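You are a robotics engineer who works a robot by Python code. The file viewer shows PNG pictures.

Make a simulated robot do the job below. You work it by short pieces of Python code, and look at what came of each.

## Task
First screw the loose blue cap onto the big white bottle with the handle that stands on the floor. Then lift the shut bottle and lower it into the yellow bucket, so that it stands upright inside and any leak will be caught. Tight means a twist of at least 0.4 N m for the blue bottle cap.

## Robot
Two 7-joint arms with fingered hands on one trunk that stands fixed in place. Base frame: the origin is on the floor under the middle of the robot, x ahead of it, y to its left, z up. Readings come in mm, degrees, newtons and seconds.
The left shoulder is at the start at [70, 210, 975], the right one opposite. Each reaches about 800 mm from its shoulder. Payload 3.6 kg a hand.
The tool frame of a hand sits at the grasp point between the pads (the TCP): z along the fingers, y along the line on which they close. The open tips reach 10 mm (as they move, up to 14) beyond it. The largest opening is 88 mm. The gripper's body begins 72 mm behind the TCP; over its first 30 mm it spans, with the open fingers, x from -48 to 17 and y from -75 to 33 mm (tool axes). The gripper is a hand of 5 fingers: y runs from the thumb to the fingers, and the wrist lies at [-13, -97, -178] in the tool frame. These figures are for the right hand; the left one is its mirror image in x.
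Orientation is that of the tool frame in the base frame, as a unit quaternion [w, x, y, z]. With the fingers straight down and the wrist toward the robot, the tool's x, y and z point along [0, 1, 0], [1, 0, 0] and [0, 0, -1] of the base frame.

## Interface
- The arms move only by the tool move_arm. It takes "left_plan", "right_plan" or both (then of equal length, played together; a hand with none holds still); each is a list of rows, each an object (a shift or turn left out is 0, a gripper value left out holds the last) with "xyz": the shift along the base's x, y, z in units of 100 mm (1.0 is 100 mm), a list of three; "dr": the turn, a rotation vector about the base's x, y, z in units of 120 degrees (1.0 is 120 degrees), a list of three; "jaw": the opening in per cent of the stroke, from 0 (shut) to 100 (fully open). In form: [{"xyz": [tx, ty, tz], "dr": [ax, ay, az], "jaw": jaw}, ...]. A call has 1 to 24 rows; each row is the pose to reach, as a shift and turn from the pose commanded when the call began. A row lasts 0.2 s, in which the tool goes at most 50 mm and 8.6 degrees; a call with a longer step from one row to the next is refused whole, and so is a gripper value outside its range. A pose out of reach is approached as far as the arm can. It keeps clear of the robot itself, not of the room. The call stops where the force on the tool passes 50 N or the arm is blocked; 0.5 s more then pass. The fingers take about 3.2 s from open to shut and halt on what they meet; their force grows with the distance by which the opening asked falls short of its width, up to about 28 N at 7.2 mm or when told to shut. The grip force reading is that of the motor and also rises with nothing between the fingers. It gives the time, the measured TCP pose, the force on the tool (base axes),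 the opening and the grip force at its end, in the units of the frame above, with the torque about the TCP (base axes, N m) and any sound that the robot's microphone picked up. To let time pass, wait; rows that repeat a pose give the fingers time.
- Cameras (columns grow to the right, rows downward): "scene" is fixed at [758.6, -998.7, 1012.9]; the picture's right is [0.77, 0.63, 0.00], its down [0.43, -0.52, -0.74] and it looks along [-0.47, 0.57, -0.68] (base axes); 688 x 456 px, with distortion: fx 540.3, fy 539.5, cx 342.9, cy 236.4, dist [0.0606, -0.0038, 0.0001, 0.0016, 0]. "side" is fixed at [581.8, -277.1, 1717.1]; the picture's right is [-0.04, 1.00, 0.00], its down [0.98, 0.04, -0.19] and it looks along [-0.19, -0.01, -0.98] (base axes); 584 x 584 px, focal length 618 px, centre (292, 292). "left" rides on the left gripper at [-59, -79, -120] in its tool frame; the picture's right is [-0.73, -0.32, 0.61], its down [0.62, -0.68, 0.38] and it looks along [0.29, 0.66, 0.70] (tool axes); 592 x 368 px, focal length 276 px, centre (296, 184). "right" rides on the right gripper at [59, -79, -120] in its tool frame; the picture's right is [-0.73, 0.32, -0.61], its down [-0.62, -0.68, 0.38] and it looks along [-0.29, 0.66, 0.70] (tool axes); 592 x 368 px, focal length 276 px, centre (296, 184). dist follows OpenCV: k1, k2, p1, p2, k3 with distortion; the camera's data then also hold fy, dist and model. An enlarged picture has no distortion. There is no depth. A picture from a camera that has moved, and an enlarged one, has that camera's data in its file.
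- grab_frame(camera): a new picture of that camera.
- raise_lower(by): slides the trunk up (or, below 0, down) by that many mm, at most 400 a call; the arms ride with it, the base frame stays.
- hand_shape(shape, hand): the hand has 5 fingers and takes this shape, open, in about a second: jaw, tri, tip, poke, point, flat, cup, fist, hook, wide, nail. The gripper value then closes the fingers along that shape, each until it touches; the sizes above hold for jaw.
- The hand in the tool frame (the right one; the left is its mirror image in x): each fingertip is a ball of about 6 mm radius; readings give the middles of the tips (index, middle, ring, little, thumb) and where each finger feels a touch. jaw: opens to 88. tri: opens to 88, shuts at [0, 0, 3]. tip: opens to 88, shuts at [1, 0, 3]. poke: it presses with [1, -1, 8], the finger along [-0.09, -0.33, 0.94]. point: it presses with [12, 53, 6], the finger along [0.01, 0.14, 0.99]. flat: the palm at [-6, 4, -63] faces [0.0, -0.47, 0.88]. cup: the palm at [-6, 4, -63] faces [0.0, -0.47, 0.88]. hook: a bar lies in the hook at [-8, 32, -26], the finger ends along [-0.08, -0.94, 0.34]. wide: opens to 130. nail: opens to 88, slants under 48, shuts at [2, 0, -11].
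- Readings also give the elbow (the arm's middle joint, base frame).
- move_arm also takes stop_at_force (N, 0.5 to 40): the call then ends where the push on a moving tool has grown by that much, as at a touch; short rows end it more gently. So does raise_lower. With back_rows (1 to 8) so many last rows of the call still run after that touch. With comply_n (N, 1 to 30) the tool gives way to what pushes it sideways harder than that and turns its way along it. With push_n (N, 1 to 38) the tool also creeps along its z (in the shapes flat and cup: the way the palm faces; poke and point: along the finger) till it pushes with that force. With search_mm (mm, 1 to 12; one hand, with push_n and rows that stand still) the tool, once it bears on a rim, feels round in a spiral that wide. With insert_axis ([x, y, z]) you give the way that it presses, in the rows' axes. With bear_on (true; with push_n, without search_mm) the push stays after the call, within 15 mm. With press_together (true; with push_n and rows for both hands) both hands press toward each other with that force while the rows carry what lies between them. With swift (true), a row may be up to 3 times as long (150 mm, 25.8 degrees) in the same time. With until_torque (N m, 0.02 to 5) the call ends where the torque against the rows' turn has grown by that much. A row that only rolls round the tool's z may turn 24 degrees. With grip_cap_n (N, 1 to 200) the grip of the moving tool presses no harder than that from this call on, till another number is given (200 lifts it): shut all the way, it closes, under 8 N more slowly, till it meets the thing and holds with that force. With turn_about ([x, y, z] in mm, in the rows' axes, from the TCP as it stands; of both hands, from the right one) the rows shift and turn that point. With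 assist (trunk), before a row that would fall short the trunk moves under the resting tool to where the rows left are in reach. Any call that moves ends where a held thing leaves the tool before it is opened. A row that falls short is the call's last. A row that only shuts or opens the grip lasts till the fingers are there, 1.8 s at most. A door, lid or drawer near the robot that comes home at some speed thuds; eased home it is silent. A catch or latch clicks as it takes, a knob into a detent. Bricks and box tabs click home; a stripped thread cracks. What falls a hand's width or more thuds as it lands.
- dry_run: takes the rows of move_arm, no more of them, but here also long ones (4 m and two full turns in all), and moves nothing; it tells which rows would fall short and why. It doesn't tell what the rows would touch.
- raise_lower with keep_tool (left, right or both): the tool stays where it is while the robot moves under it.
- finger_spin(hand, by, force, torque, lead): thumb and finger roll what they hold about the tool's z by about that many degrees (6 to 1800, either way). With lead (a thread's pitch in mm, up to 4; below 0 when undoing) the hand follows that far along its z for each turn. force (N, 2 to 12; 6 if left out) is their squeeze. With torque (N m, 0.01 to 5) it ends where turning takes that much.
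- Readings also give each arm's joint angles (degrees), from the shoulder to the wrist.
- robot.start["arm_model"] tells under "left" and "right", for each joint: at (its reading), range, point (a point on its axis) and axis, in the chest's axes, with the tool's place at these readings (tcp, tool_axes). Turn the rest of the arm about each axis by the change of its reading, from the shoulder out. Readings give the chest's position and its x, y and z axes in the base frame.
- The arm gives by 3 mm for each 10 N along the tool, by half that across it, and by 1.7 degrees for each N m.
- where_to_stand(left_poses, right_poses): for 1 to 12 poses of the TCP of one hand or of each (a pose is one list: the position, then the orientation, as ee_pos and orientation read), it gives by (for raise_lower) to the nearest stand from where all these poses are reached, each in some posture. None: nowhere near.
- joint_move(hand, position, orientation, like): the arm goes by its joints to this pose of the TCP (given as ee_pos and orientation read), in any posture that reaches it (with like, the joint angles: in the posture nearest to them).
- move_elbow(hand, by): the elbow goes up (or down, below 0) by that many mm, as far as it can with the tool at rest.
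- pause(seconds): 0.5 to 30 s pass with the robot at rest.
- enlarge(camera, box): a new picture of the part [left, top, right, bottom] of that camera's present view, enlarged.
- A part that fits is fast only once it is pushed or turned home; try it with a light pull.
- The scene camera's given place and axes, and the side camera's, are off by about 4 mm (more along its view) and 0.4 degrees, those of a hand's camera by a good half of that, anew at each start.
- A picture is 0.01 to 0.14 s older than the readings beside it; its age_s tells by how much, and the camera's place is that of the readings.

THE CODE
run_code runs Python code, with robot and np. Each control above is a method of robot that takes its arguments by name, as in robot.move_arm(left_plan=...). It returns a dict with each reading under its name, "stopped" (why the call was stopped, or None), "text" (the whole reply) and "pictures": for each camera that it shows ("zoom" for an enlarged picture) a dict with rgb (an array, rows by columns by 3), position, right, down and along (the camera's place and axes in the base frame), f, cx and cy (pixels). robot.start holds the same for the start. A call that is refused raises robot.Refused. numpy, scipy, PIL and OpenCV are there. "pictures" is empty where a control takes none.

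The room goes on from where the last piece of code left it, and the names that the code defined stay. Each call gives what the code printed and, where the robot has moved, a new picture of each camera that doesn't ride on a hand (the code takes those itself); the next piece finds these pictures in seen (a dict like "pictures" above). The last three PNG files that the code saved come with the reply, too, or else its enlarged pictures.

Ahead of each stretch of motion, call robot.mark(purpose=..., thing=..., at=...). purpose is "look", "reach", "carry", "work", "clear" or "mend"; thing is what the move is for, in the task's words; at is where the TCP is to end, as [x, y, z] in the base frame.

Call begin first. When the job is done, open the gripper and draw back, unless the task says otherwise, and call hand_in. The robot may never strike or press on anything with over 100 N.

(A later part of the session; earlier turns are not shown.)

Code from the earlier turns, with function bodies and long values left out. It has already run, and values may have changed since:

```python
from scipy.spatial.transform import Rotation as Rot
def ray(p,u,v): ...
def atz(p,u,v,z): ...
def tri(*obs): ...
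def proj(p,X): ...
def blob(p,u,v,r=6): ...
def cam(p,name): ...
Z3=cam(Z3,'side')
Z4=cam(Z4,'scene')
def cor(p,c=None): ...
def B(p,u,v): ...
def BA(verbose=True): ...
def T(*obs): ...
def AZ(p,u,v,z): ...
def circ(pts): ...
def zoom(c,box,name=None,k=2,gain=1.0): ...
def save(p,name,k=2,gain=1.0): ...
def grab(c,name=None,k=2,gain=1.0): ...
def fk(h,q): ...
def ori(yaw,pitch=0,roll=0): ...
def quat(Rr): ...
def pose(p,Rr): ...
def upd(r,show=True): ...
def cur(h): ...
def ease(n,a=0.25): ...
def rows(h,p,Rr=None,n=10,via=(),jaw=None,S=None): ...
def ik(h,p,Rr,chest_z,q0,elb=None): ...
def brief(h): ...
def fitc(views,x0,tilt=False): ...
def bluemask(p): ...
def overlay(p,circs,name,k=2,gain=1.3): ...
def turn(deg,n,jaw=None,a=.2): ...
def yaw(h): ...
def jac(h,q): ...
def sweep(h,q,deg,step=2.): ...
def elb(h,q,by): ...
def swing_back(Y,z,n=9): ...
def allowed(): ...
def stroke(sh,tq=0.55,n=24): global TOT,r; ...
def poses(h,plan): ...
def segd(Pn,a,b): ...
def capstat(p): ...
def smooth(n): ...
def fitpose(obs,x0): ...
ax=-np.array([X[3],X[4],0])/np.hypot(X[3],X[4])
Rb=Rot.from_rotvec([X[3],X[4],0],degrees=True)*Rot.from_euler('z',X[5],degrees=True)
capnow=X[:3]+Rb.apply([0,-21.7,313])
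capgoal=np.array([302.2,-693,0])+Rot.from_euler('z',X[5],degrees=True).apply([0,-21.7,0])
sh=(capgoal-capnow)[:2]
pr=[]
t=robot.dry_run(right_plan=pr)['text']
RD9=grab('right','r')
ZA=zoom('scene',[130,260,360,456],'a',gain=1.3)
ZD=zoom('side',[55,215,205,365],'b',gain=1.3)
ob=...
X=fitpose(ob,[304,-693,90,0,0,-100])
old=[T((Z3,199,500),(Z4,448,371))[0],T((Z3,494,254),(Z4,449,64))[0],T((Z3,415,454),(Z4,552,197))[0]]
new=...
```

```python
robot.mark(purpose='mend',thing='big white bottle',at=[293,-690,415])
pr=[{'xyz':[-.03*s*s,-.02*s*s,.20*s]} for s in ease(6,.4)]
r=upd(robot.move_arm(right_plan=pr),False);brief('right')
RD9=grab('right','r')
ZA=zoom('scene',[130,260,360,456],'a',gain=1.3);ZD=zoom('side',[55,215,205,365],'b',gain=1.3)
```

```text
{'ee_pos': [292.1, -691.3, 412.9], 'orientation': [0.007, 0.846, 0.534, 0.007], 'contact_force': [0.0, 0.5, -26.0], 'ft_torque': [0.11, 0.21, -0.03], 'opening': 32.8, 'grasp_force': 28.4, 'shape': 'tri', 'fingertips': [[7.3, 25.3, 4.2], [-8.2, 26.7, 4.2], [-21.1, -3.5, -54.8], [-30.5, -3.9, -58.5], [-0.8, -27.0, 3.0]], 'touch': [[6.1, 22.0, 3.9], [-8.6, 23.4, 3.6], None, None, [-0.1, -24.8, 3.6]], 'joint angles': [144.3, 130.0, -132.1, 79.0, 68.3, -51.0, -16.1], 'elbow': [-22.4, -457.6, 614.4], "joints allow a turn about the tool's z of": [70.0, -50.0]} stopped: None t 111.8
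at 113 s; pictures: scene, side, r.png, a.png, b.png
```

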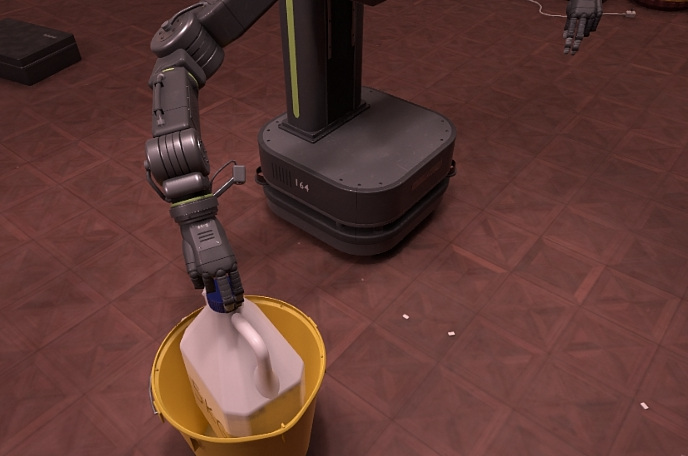

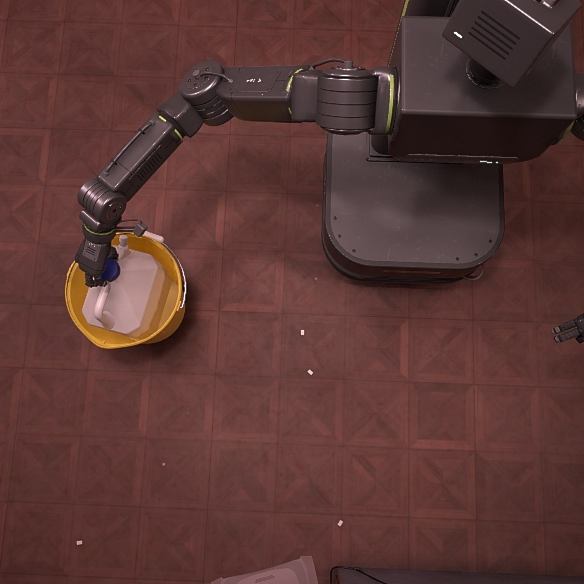

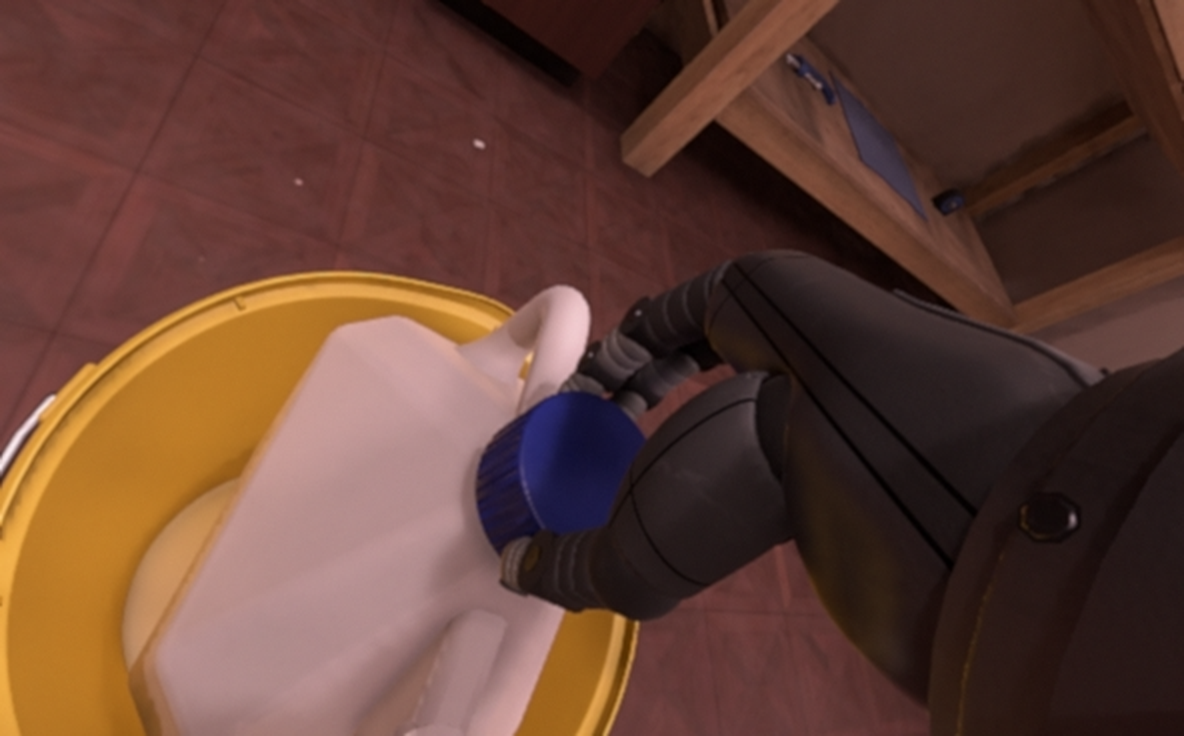

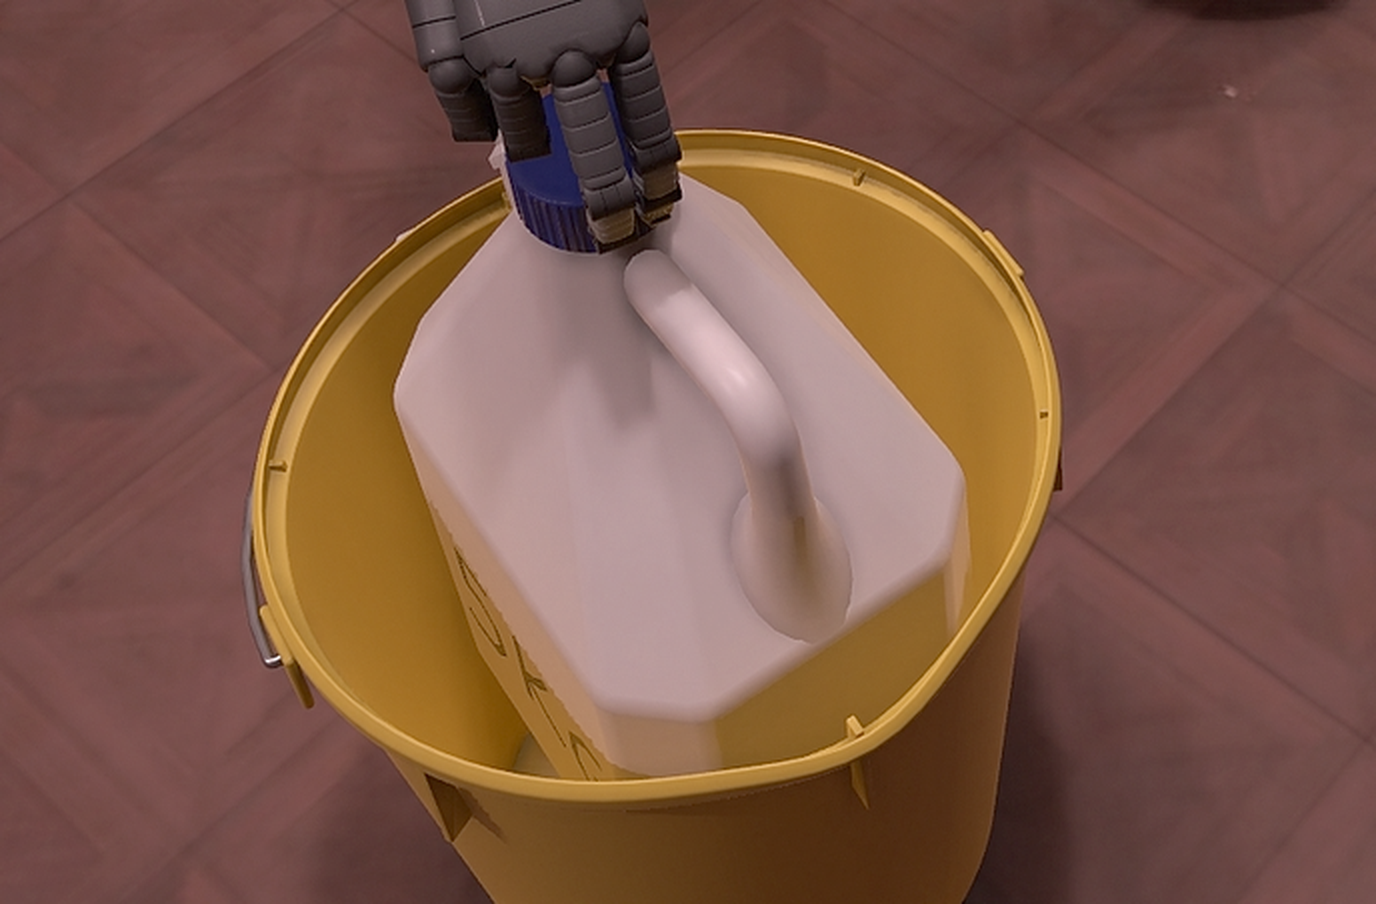

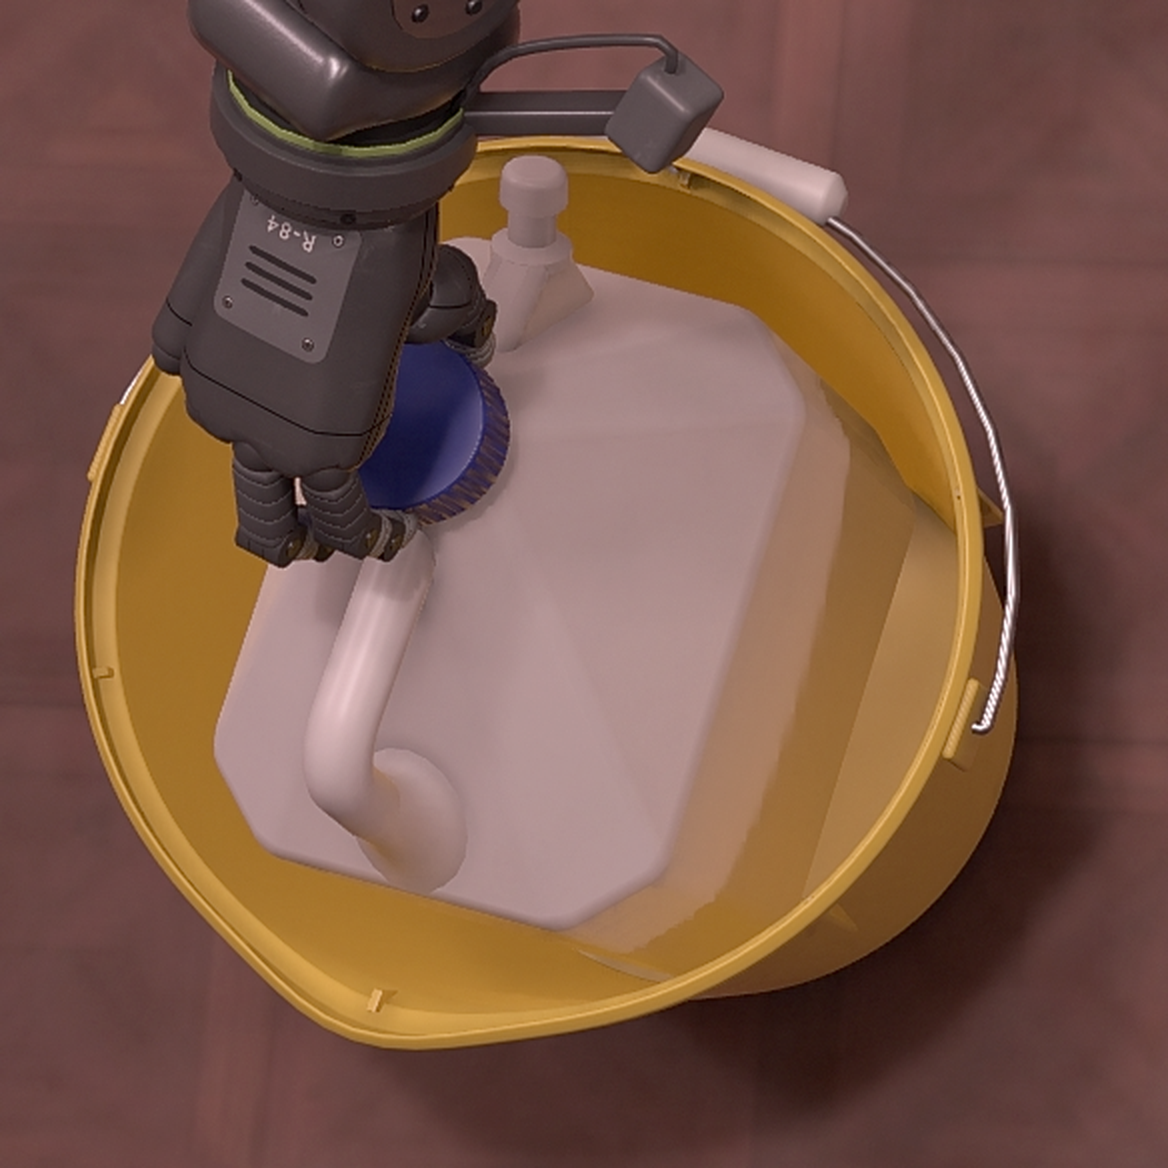

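```python
robot.mark(purpose='carry',thing='big white bottle',at=[295,-689,392])
pr=[{'xyz':[.03*min(1,d/12),.02*min(1,d/12),-d/100]} for d in (2,5,8,11,13.5,16,18,20,22,24,26,28)]
r=upd(robot.move_arm(right_plan=pr,stop_at_force=28),False);brief('right')
RD9=grab('right','r')
ZA=zoom('scene',[130,260,360,456],'a',gain=1.3);ZD=zoom('side',[55,215,205,365],'b',gain=1.3)
```

```text
{'ee_pos': [294.7, -689.3, 392.5], 'orientation': [0.008, 0.845, 0.534, 0.008], 'contact_force': [-0.2, 1.1, -3.9], 'ft_torque': [0.12, 0.3, 0.0], 'opening': 32.8, 'grasp_force': 28.1, 'shape': 'tri', 'fingertips': [[6.9, 24.0, 4.4], [-8.2, 26.7, 4.2], [-21.1, -3.5, -54.8], [-30.5, -3.9, -58.5], [-0.8, -27.0, 3.0]], 'touch': [[6.1, 21.3, 4.0], [-8.1, 24.1, 4.5], None, None, [-0.4, -24.1, 2.6]], 'joint angles': [148.2, 131.0, -135.6, 75.5, 67.6, -49.1, -18.6], 'elbow': [-9.2, -455.3, 606.4], "joints allow a turn about the tool's z of": [70.0, -40.0]} stopped: None t 115.8
at 116 s; pictures: scene, side, r.png, a.png, b.png
```

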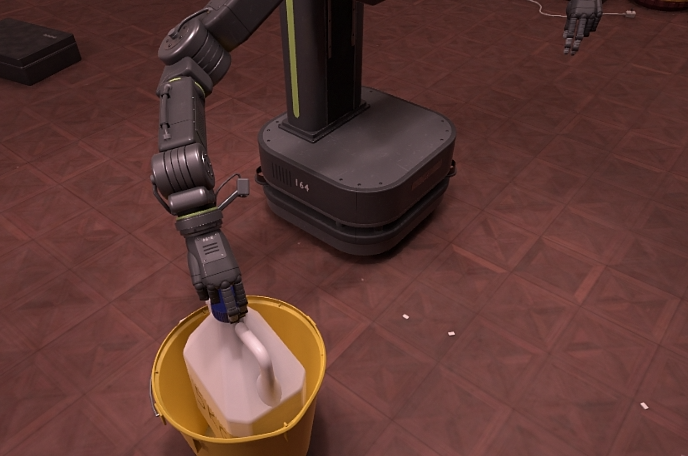

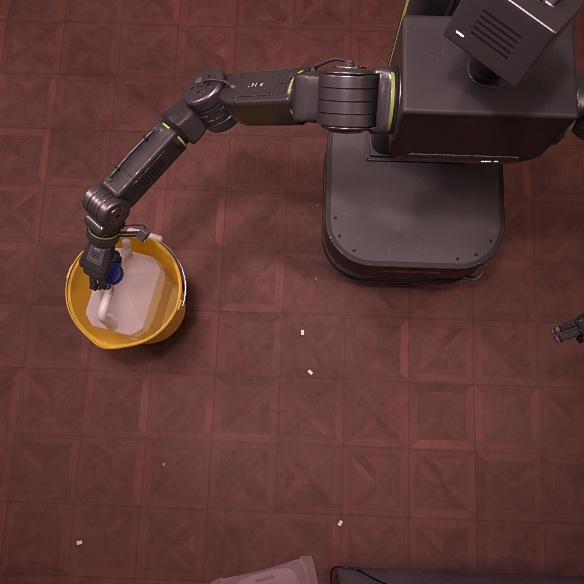

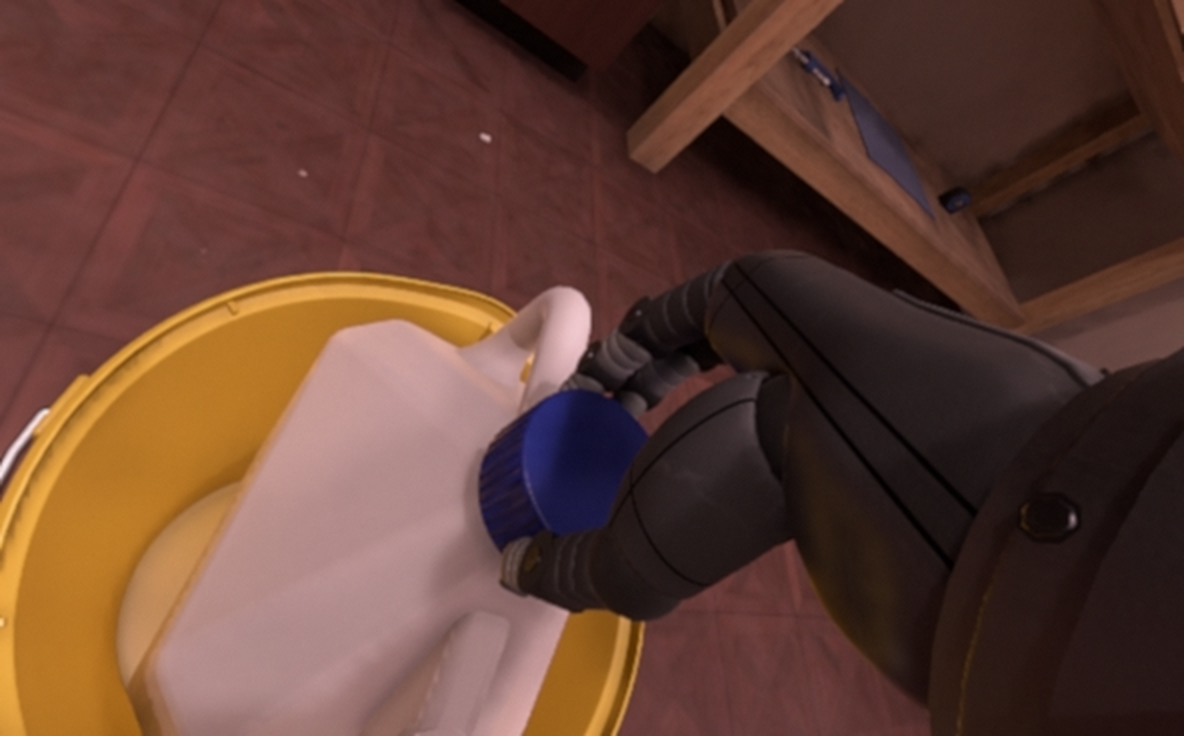

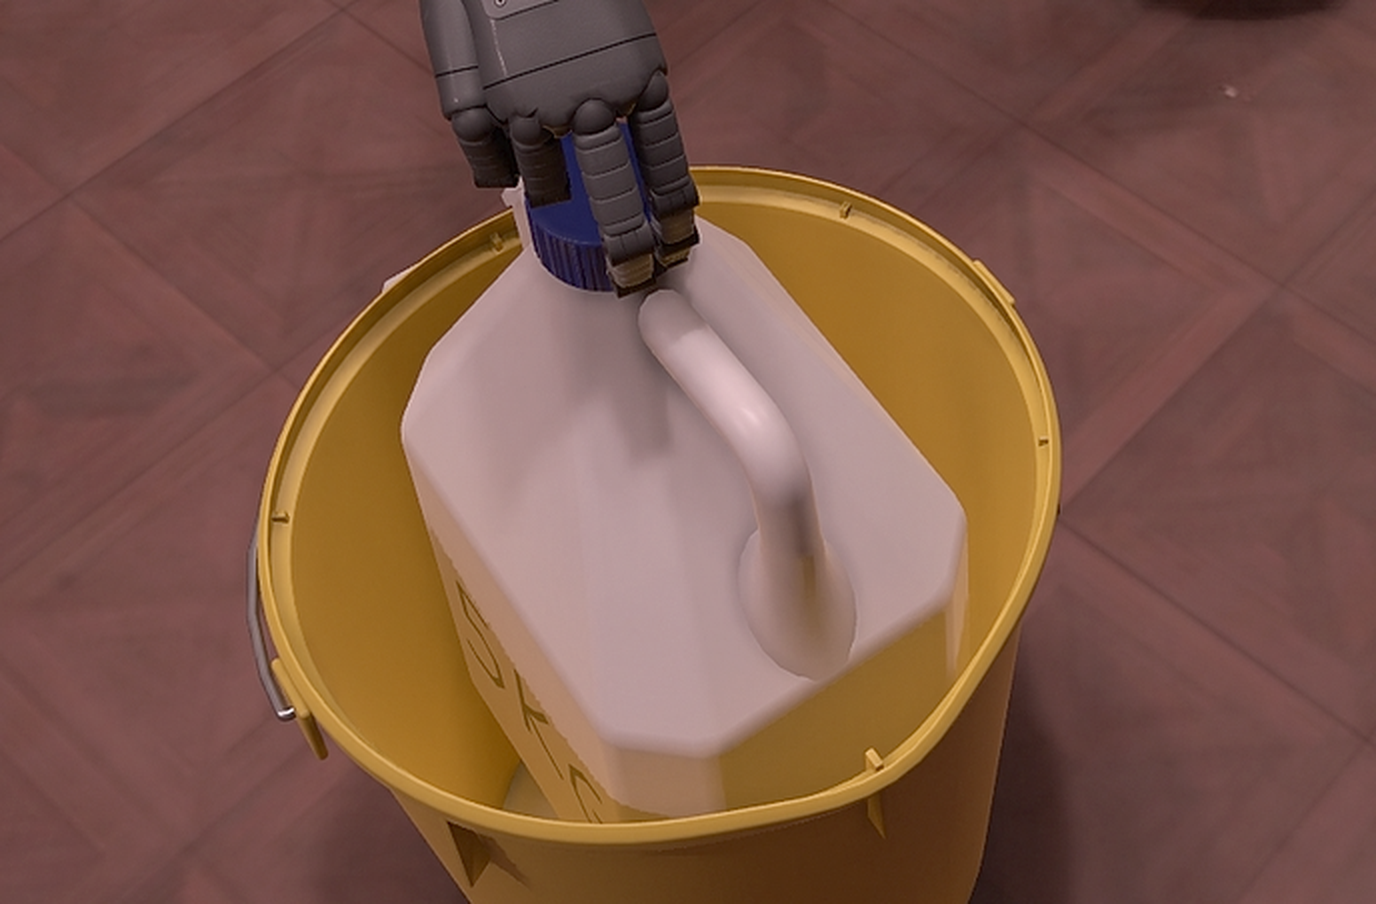

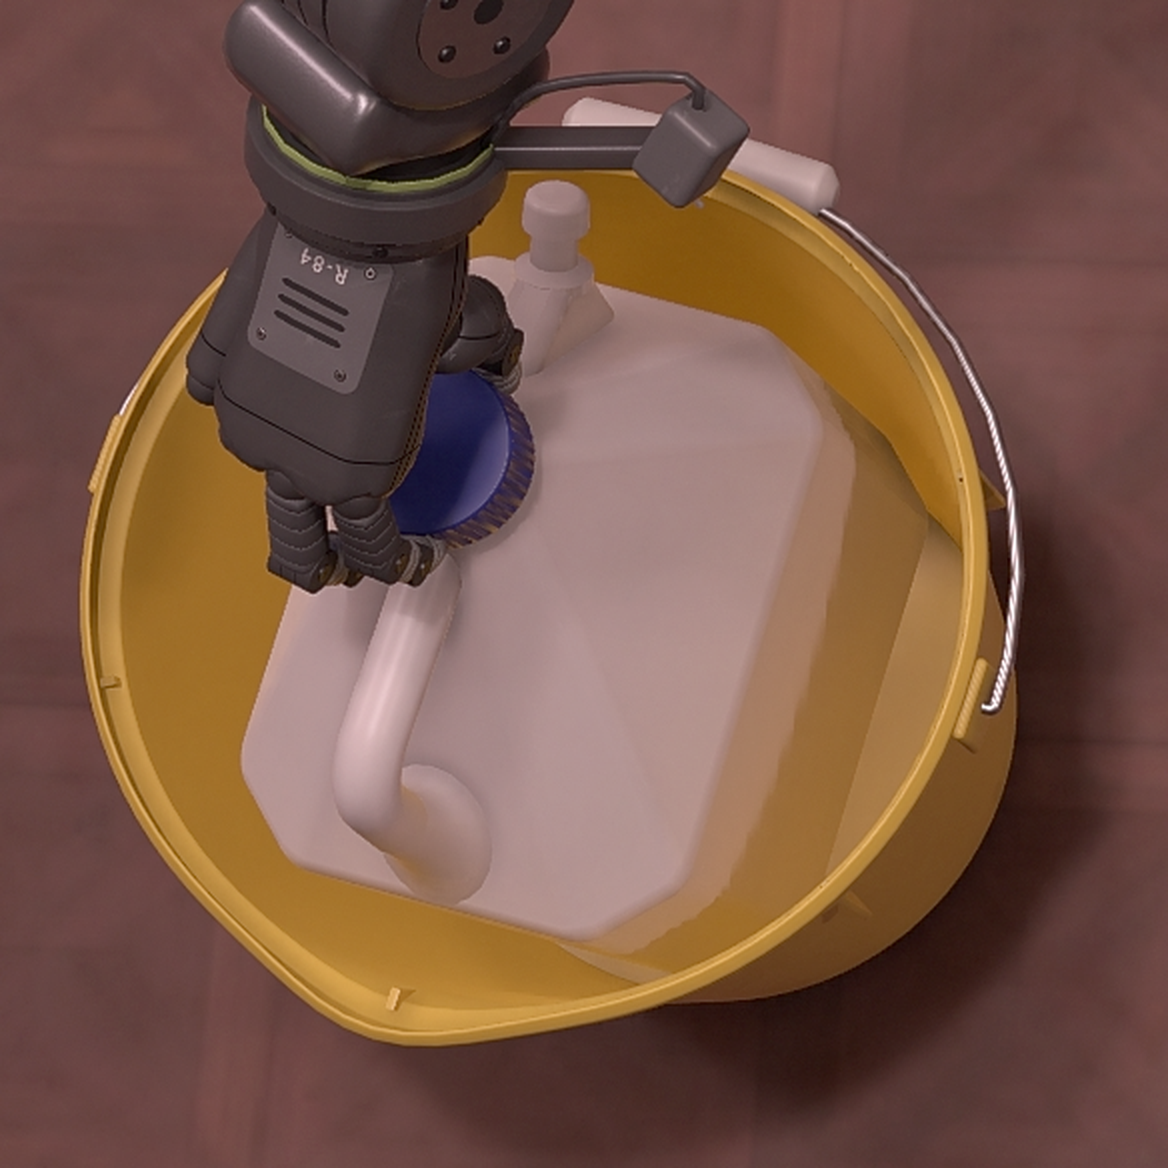

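```python
ob=[(ZA,'d1',402,431),(ZA,'c1',428,355),(ZA,'e1',606,745),(ZA,'f1',710,753),(ZA,'g1',946,598),(ZA,'h1',964,510),(ZA,'a1',748,245),
(ZD,'spout',556,195),(ZD,'b1',767,328),(ZD,'a1',815,431),(ZD,'h1',683,884),(ZD,'g1',584,938),(ZD,'f1',289,860),(ZD,'e1',241,762),(ZD,'a0',928,518),(ZD,'b0',890,440)]
X=fitpose(ob,[304,-693,90,0,0,-100])
new=[T((ZD,393/2,999/2),(ZA,873/2,759/2))[0],T((ZD,961/2,479/2),(ZA,845/2,209/2))[0],T((ZD,822/2,888/2),(ZA,1043/2,442/2))[0]]
print([n-o for n,o in zip(new,old)])
def rigid2(o,n):
    o=np.array(o)[:,:2];n=np.array(n)[:,:2];a=o-o.mean(0);b=n-n.mean(0);th=np.arctan2((a[:,0]*b[:,1]-a[:,1]*b[:,0]).sum(),(a*b).sum())
    Rm=np.array([[np.cos(th),-np.sin(th)],[np.sin(th),np.cos(th)]]);return np.degrees(th).round(1),Rm@(np.array([302.2,-693])-o.mean(0))+n.mean(0)
print(rigid2(old,new))
```

```text
foot centre [ 301.  -698.4   75.3] tilt x,y [0.3 2.1] yaw -103.0 res [0.7 1.6 1.8 0.3 0.4 0.4 2.3 0.5 0.7 2.3 0.8 1.3 1.1 0.5 2.5 1.8]
[array([ 0.1, -1. ,  1.4]), array([-8.6, -8.8,  0.9]), array([-6.1, -2.9,  0.3])]
(np.float64(2.8), array([ 300.4, -700.5]))
at 116 s; pictures: none, as the robot has not moved
```

```python
robot.mark(purpose='work',thing='big white bottle',at=[282,-688,386])
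pr=[{'xyz':[-.125*s,.016*s,0],'dr':[0,1.0*s/120,0]} for s in ease(10,.3)]
r=upd(robot.move_arm(right_plan=pr,push_n=10),False);brief('right')
RD9=grab('right','r')
ZA=zoom('scene',[130,260,360,456],'a',gain=1.3);ZD=zoom('side',[55,215,205,365],'b',gain=1.3)
```

```text
{'ee_pos': [283.0, -687.2, 396.1], 'orientation': [0.007, 0.845, 0.534, 0.003], 'contact_force': [3.4, -1.8, -9.4], 'ft_torque': [0.0, -0.07, 0.03], 'opening': 32.5, 'grasp_force': 28.4, 'shape': 'tri', 'fingertips': [[7.4, 25.2, 4.4], [-8.2, 28.4, 4.2], [-21.1, -3.5, -54.8], [-30.5, -3.9, -58.5], [-0.8, -27.0, 3.0]], 'touch': [[6.2, 22.0, 4.3], [-7.6, 24.9, 4.7], None, None, [-1.2, -24.7, 3.4]], 'joint angles': [145.3, 131.9, -133.3, 77.8, 67.5, -49.8, -18.3], 'elbow': [-20.2, -452.7, 608.2], "joints allow a turn about the tool's z of": [70.0, -50.0]} stopped: None t 118.1
at 118 s; pictures: scene, side, r.png, a.png, b.png
```

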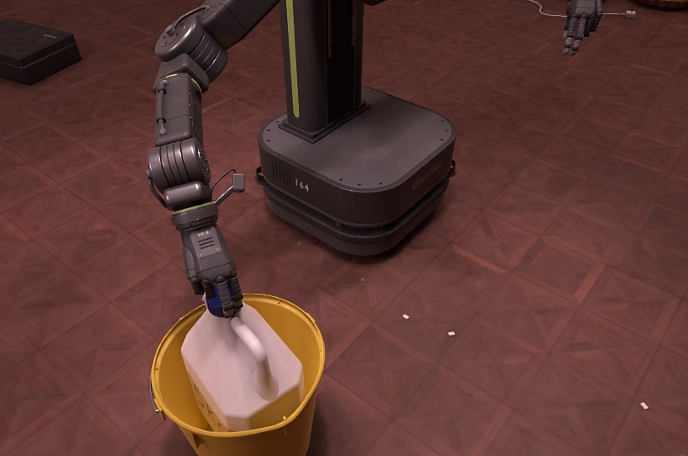

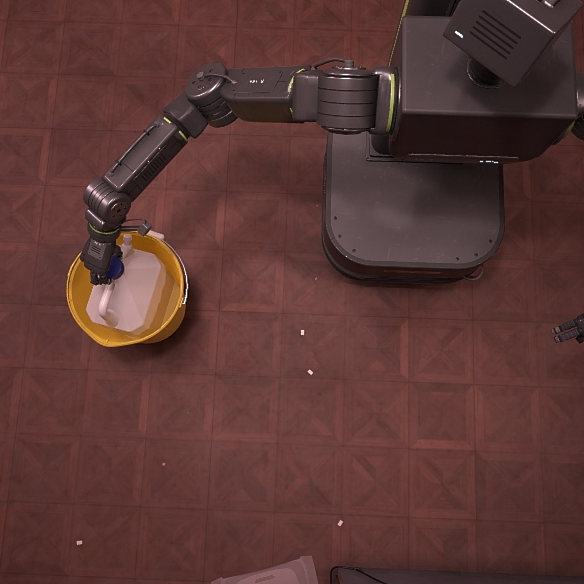

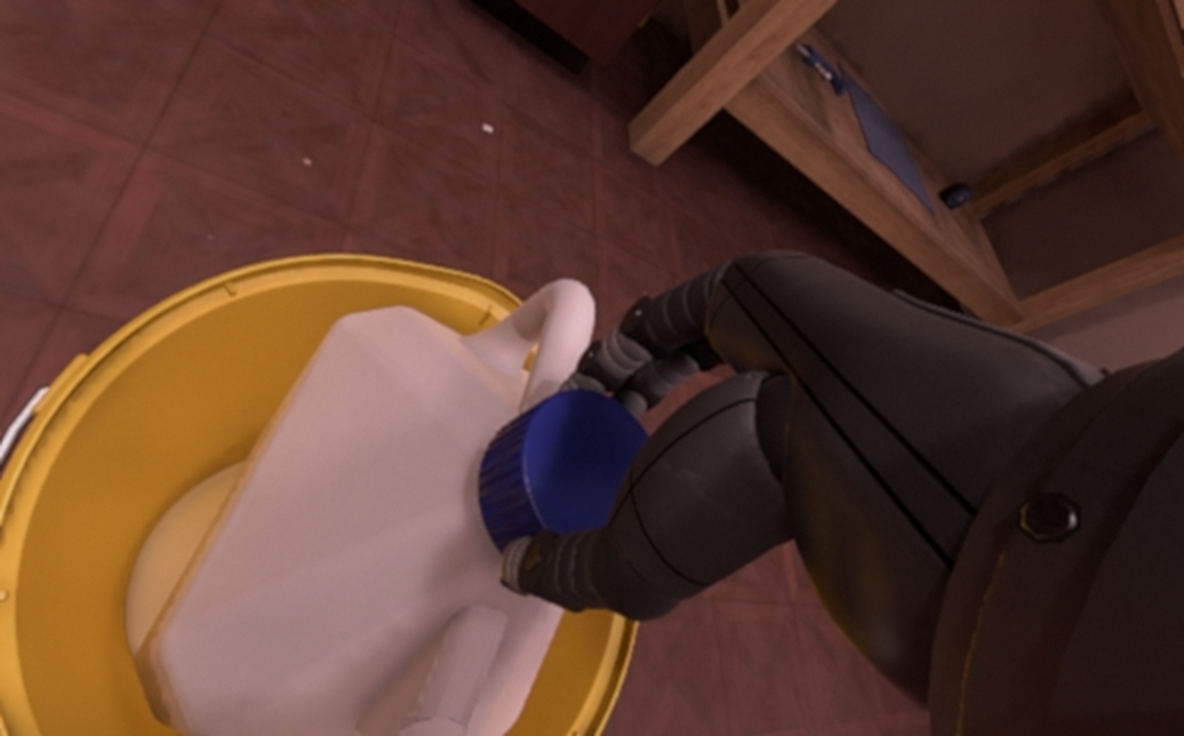

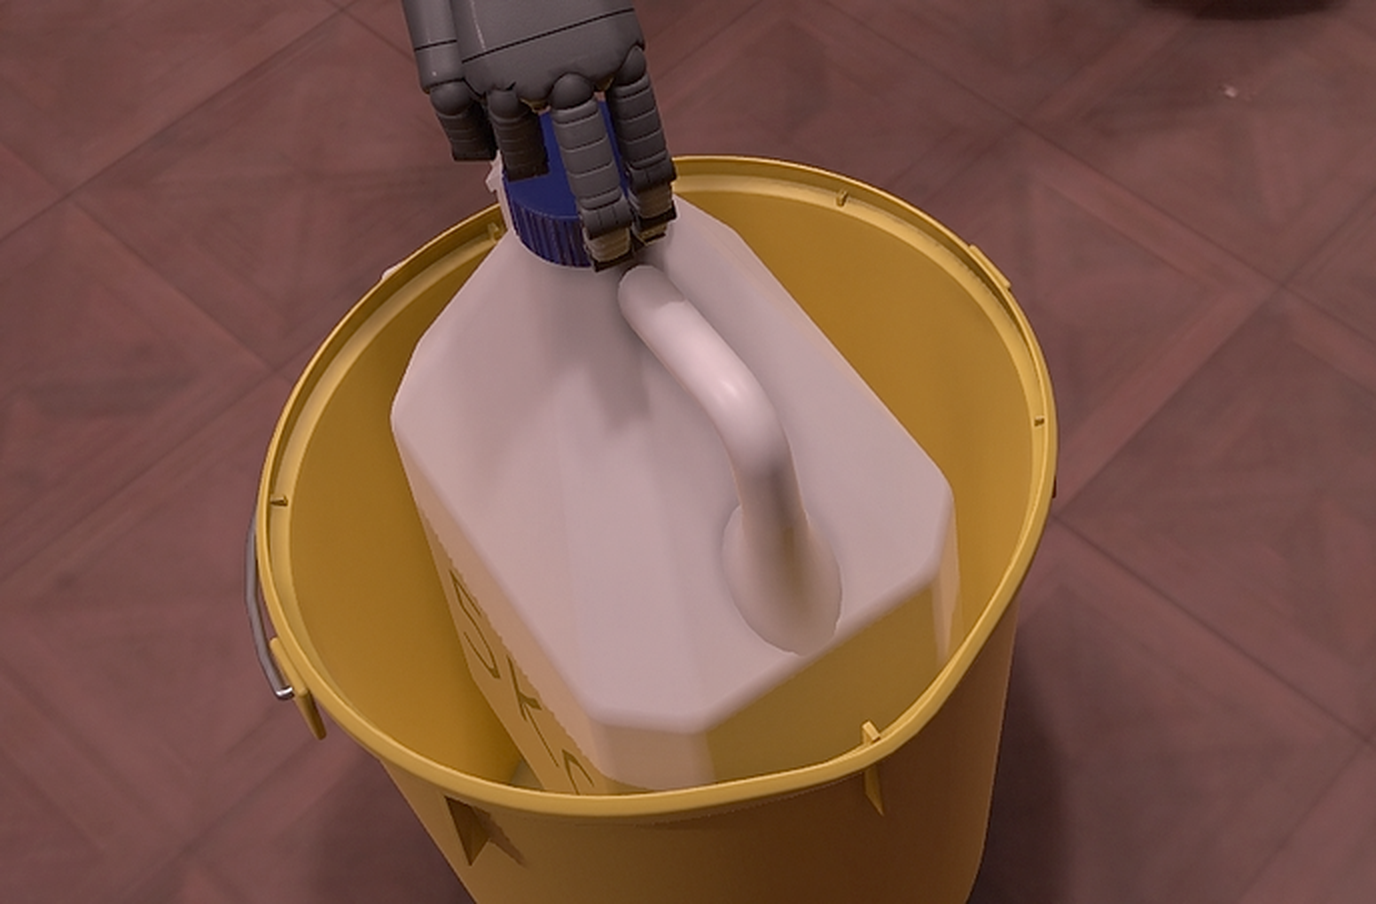

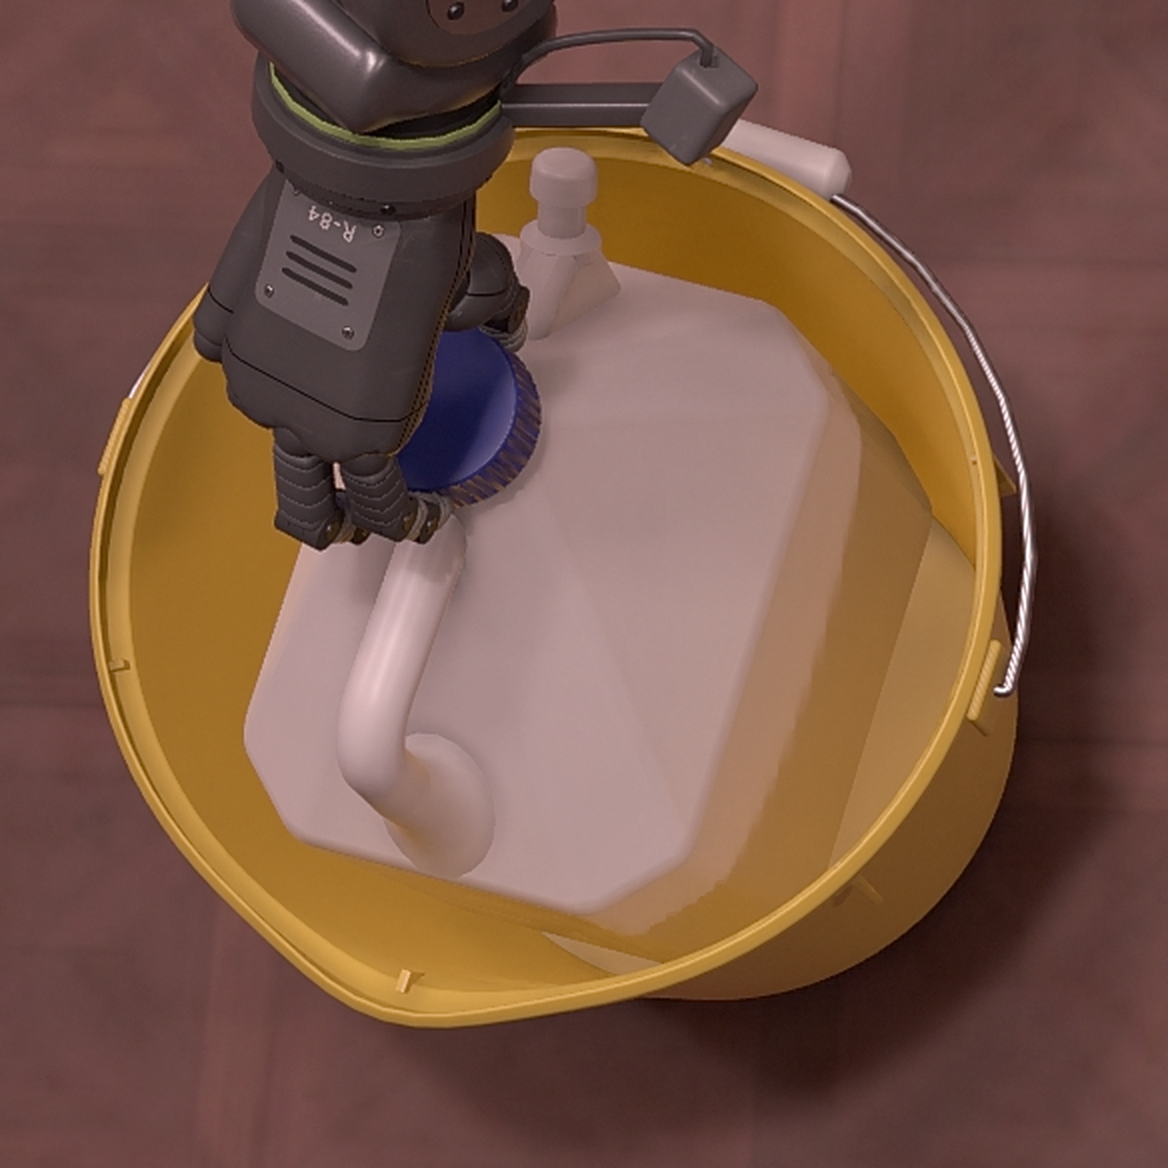

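```python
robot.mark(purpose='work',thing='big white bottle',at=[283,-689,385])
pr=[{'xyz':[0,-.02*min(1,d/8),-d/100]} for d in (2,4,6,8,10,12,14,16,18,20)]
r=upd(robot.move_arm(right_plan=pr,stop_at_force=24),False);brief('right')
RD9=grab('right','r')
ZA=zoom('scene',[130,260,360,456],'a',gain=1.3);ZD=zoom('side',[55,215,205,365],'b',gain=1.3)
```

```text
{'ee_pos': [287.0, -692.9, 392.2], 'orientation': [0.014, 0.846, 0.533, 0.005], 'contact_force': [3.3, -2.2, -8.1], 'ft_torque': [0.11, 0.13, 0.01], 'opening': 35.3, 'grasp_force': 28.1, 'shape': 'tri', 'fingertips': [[7.4, 25.2, 4.2], [-9.1, 29.1, 4.3], [-21.1, -3.5, -54.8], [-30.5, -3.9, -58.5], [-0.8, -25.7, 2.3]], 'touch': [[5.9, 24.0, 5.2], [-9.5, 26.9, 2.8], None, None, [-1.3, -22.8, 1.9]], 'joint angles': [146.3, 131.4, -134.4, 76.0, 68.4, -48.1, -19.4], 'elbow': [-18.5, -455.3, 609.3], "joints allow a turn about the tool's z of": [70.0, -40.0]} stopped: stopped in row 10 (right hand): the force on the tool changed by as much as was asked; the commanded pose now lies on the row's line, as far along as the tool got t 120.8
stopped in row 10 (right hand) the force on the tool changed by as much as was asked; the commanded pose now lies on the row's line, as far along as the tool got
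at 121 s; pictures: scene, side, r.png, a.png, b.png
```

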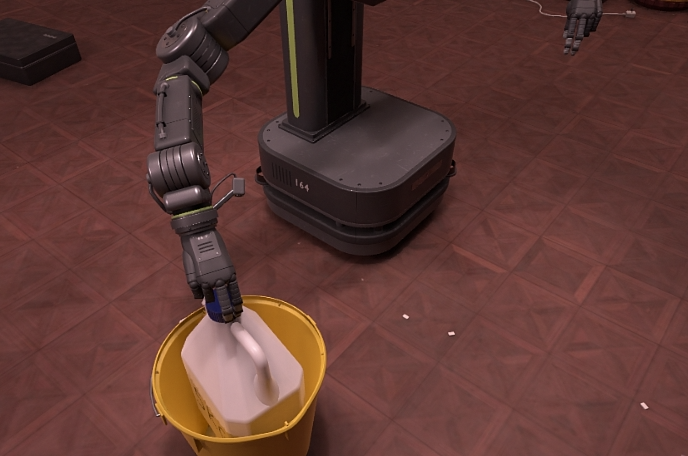

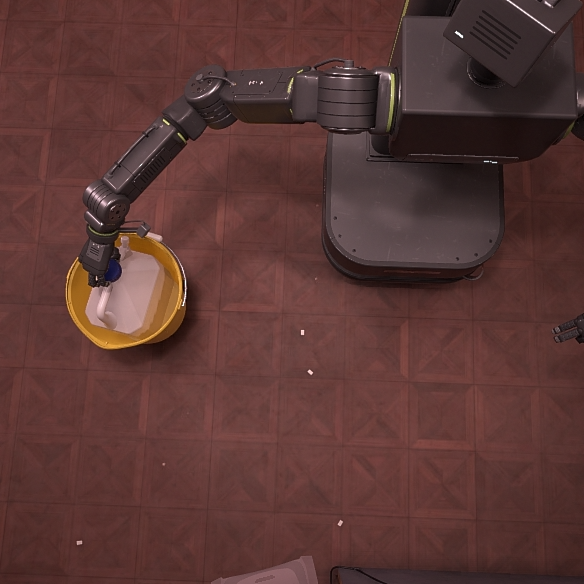

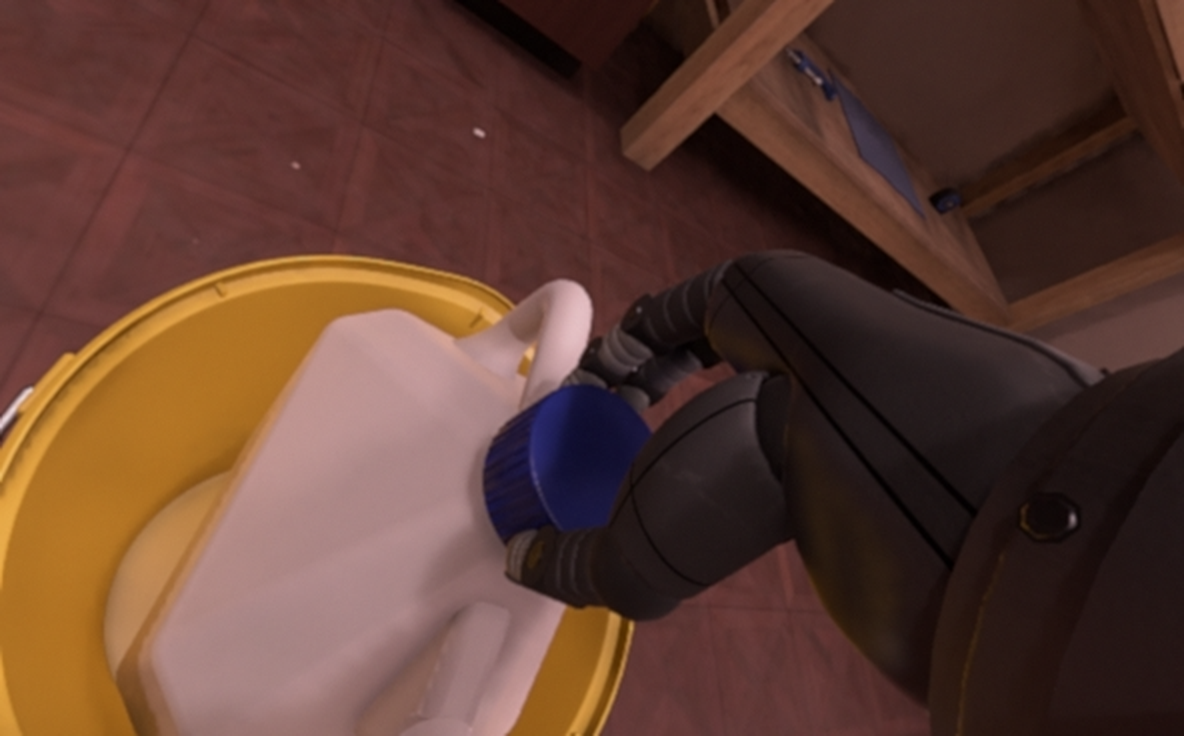

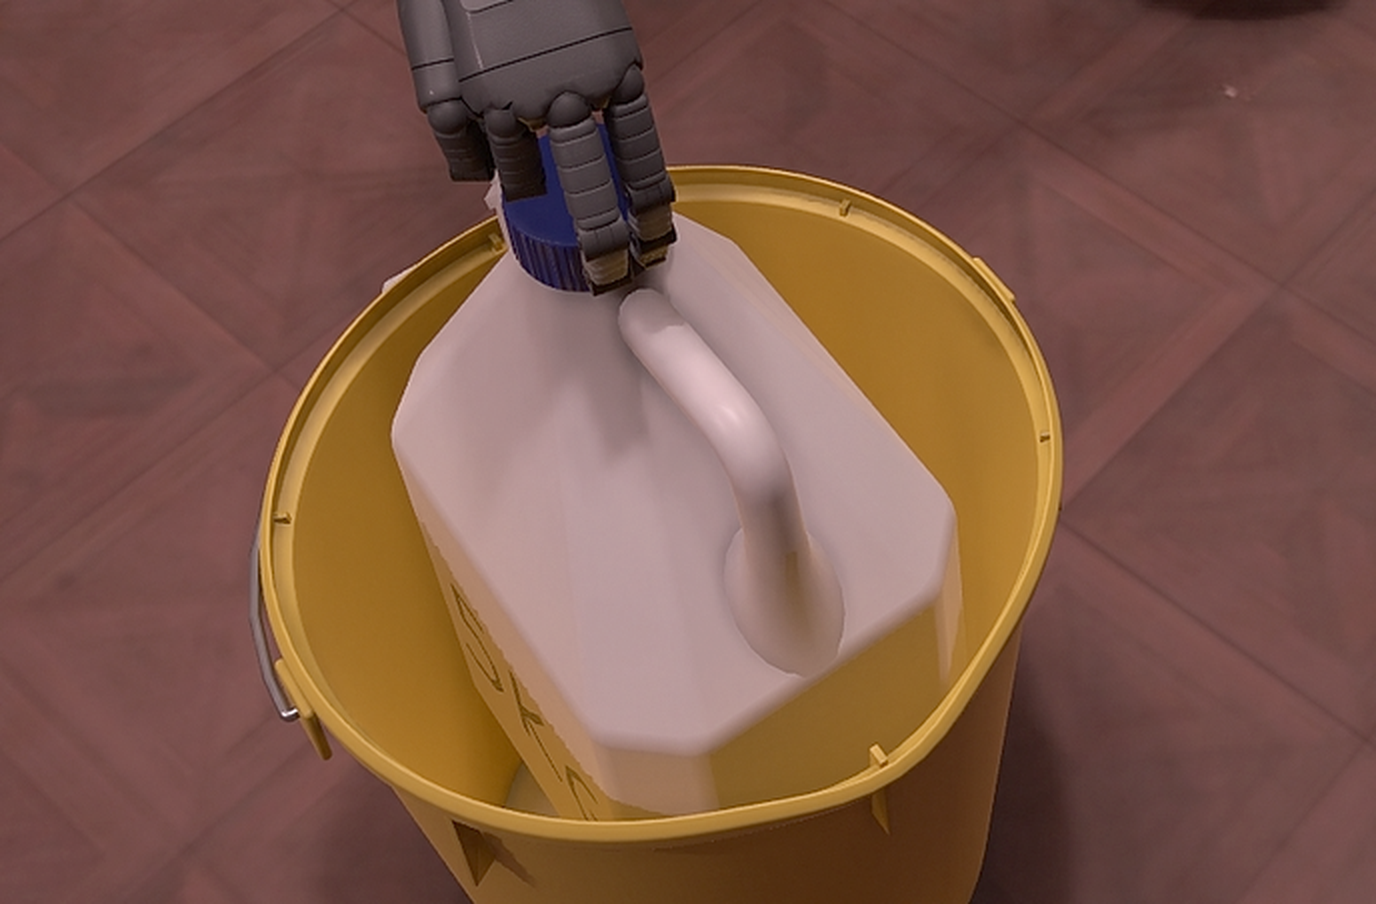

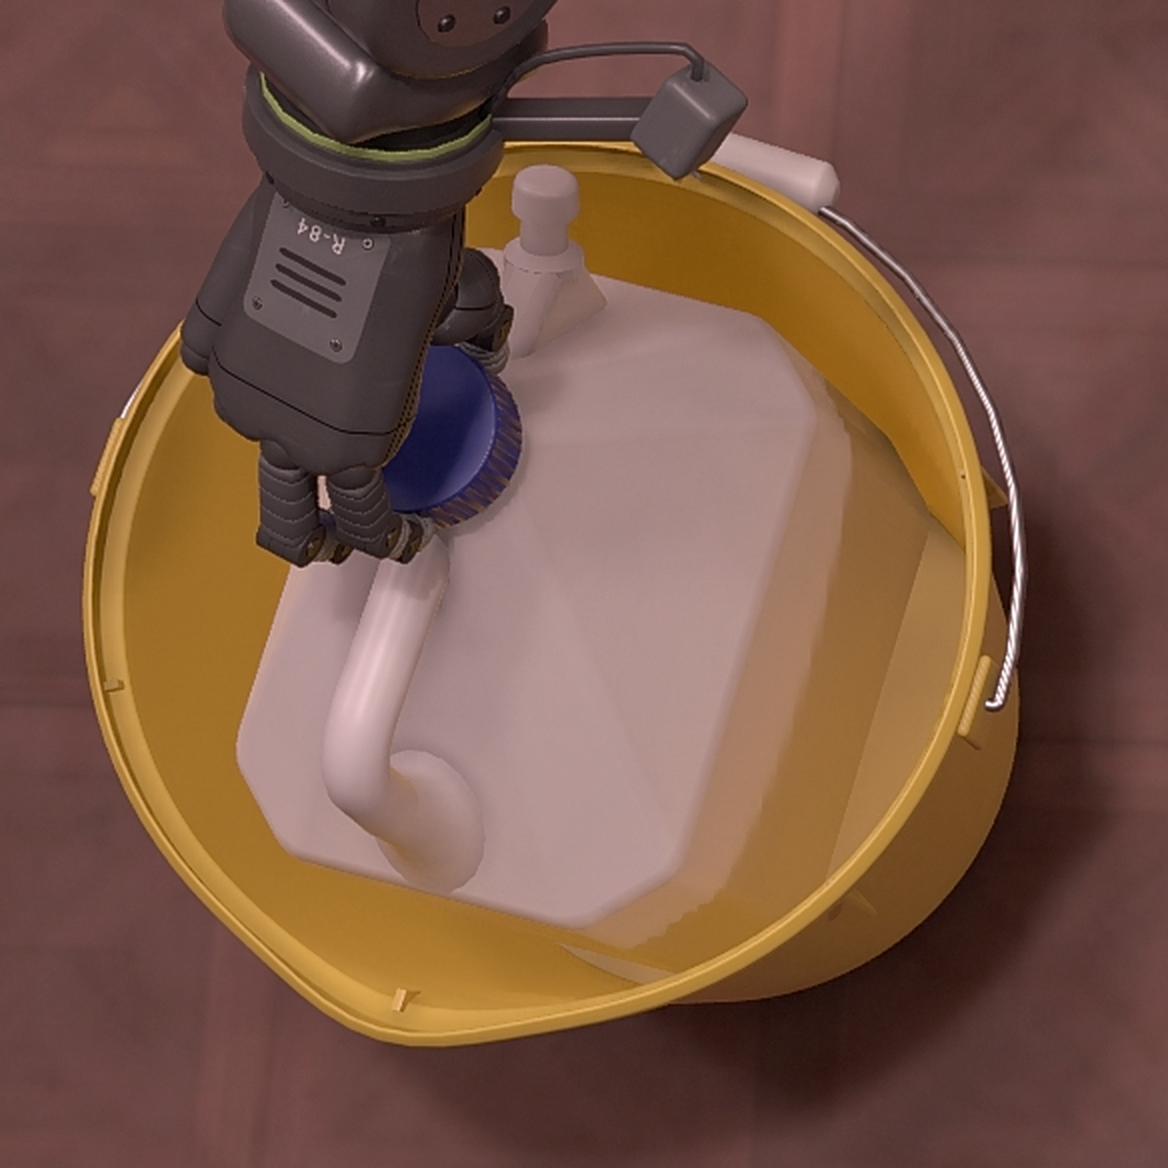

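```python
robot.mark(purpose='clear',thing='big white bottle',at=[270,-560,530])
r=upd(robot.move_arm(right_plan=[{'jaw':88}]),False);brief('right')
pr=rows('right',[270,-560,530],ori(-20),n=10,via=[[287,-693,500],[285,-680,530]])
t=robot.dry_run(right_plan=pr)['text'];print(t[:150])
if r['right_opening']>62 and t.startswith('every'):
    r=upd(robot.move_arm(right_plan=pr),False);brief('right')
ZA=zoom('scene',[130,260,360,456],'a',gain=1.3);ZD=zoom('side',[55,215,205,365],'b',gain=1.3);ZC=zoom('scene',[185,275,275,350],'c',gain=1.3)
```

```text
{'ee_pos': [286.5, -691.0, 394.1], 'orientation': [0.012, 0.846, 0.534, 0.005], 'contact_force': [0.7, 0.1, -0.3], 'mean force': [0.01, -0.45, -2.67], 'ft_torque': [0.04, 0.02, -0.01], 'opening': 78.0, 'grasp_force': 0.0, 'shape': 'tri', 'fingertips': [[7.3, 44.7, 3.0], [-7.1, 44.6, 3.4], [-21.5, -5.4, -46.7], [-31.3, -6.8, -52.5], [-0.6, -44.5, 2.9]], 'joint angles': [146.1, 131.1, -134.6, 75.9, 68.7, -48.2, -19.2], 'elbow': [-18.0, -452.2, 608.5], "joints allow a turn about the tool's z of": [70.0, -50.0]} stopped: None t 124.9
every row is in reach
right fingertips at the last pose, as now bent (base frame): [[316.0, -570.0, 521.0], [311.0, -583.0, 520.0], [258.0, -579.0, 57
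{'ee_pos': [271.7, -560.7, 524.6], 'orientation': [0.0, 0.82, 0.572, -0.002], 'contact_force': [0.1, -0.2, 0.0], 'ft_torque': [0.02, 0.01, -0.02], 'opening': 78.0, 'grasp_force': 0.0, 'shape': 'tri', 'fingertips': [[7.3, 44.7, 3.0], [-7.1, 44.6, 3.4], [-21.5, -5.4, -46.7], [-31.3, -6.8, -52.5], [-0.6, -44.5, 2.9]], 'joint angles': [120.1, 135.7, -112.9, 119.4, 66.4, -62.8, 7.3], 'elbow': [-99.2, -441.5, 665.1], "joints allow a turn about the tool's z of": [60.0, -90.0]} stopped: None t 127.6
at 128 s; pictures: scene, side, a.png, b.png, c.png
```

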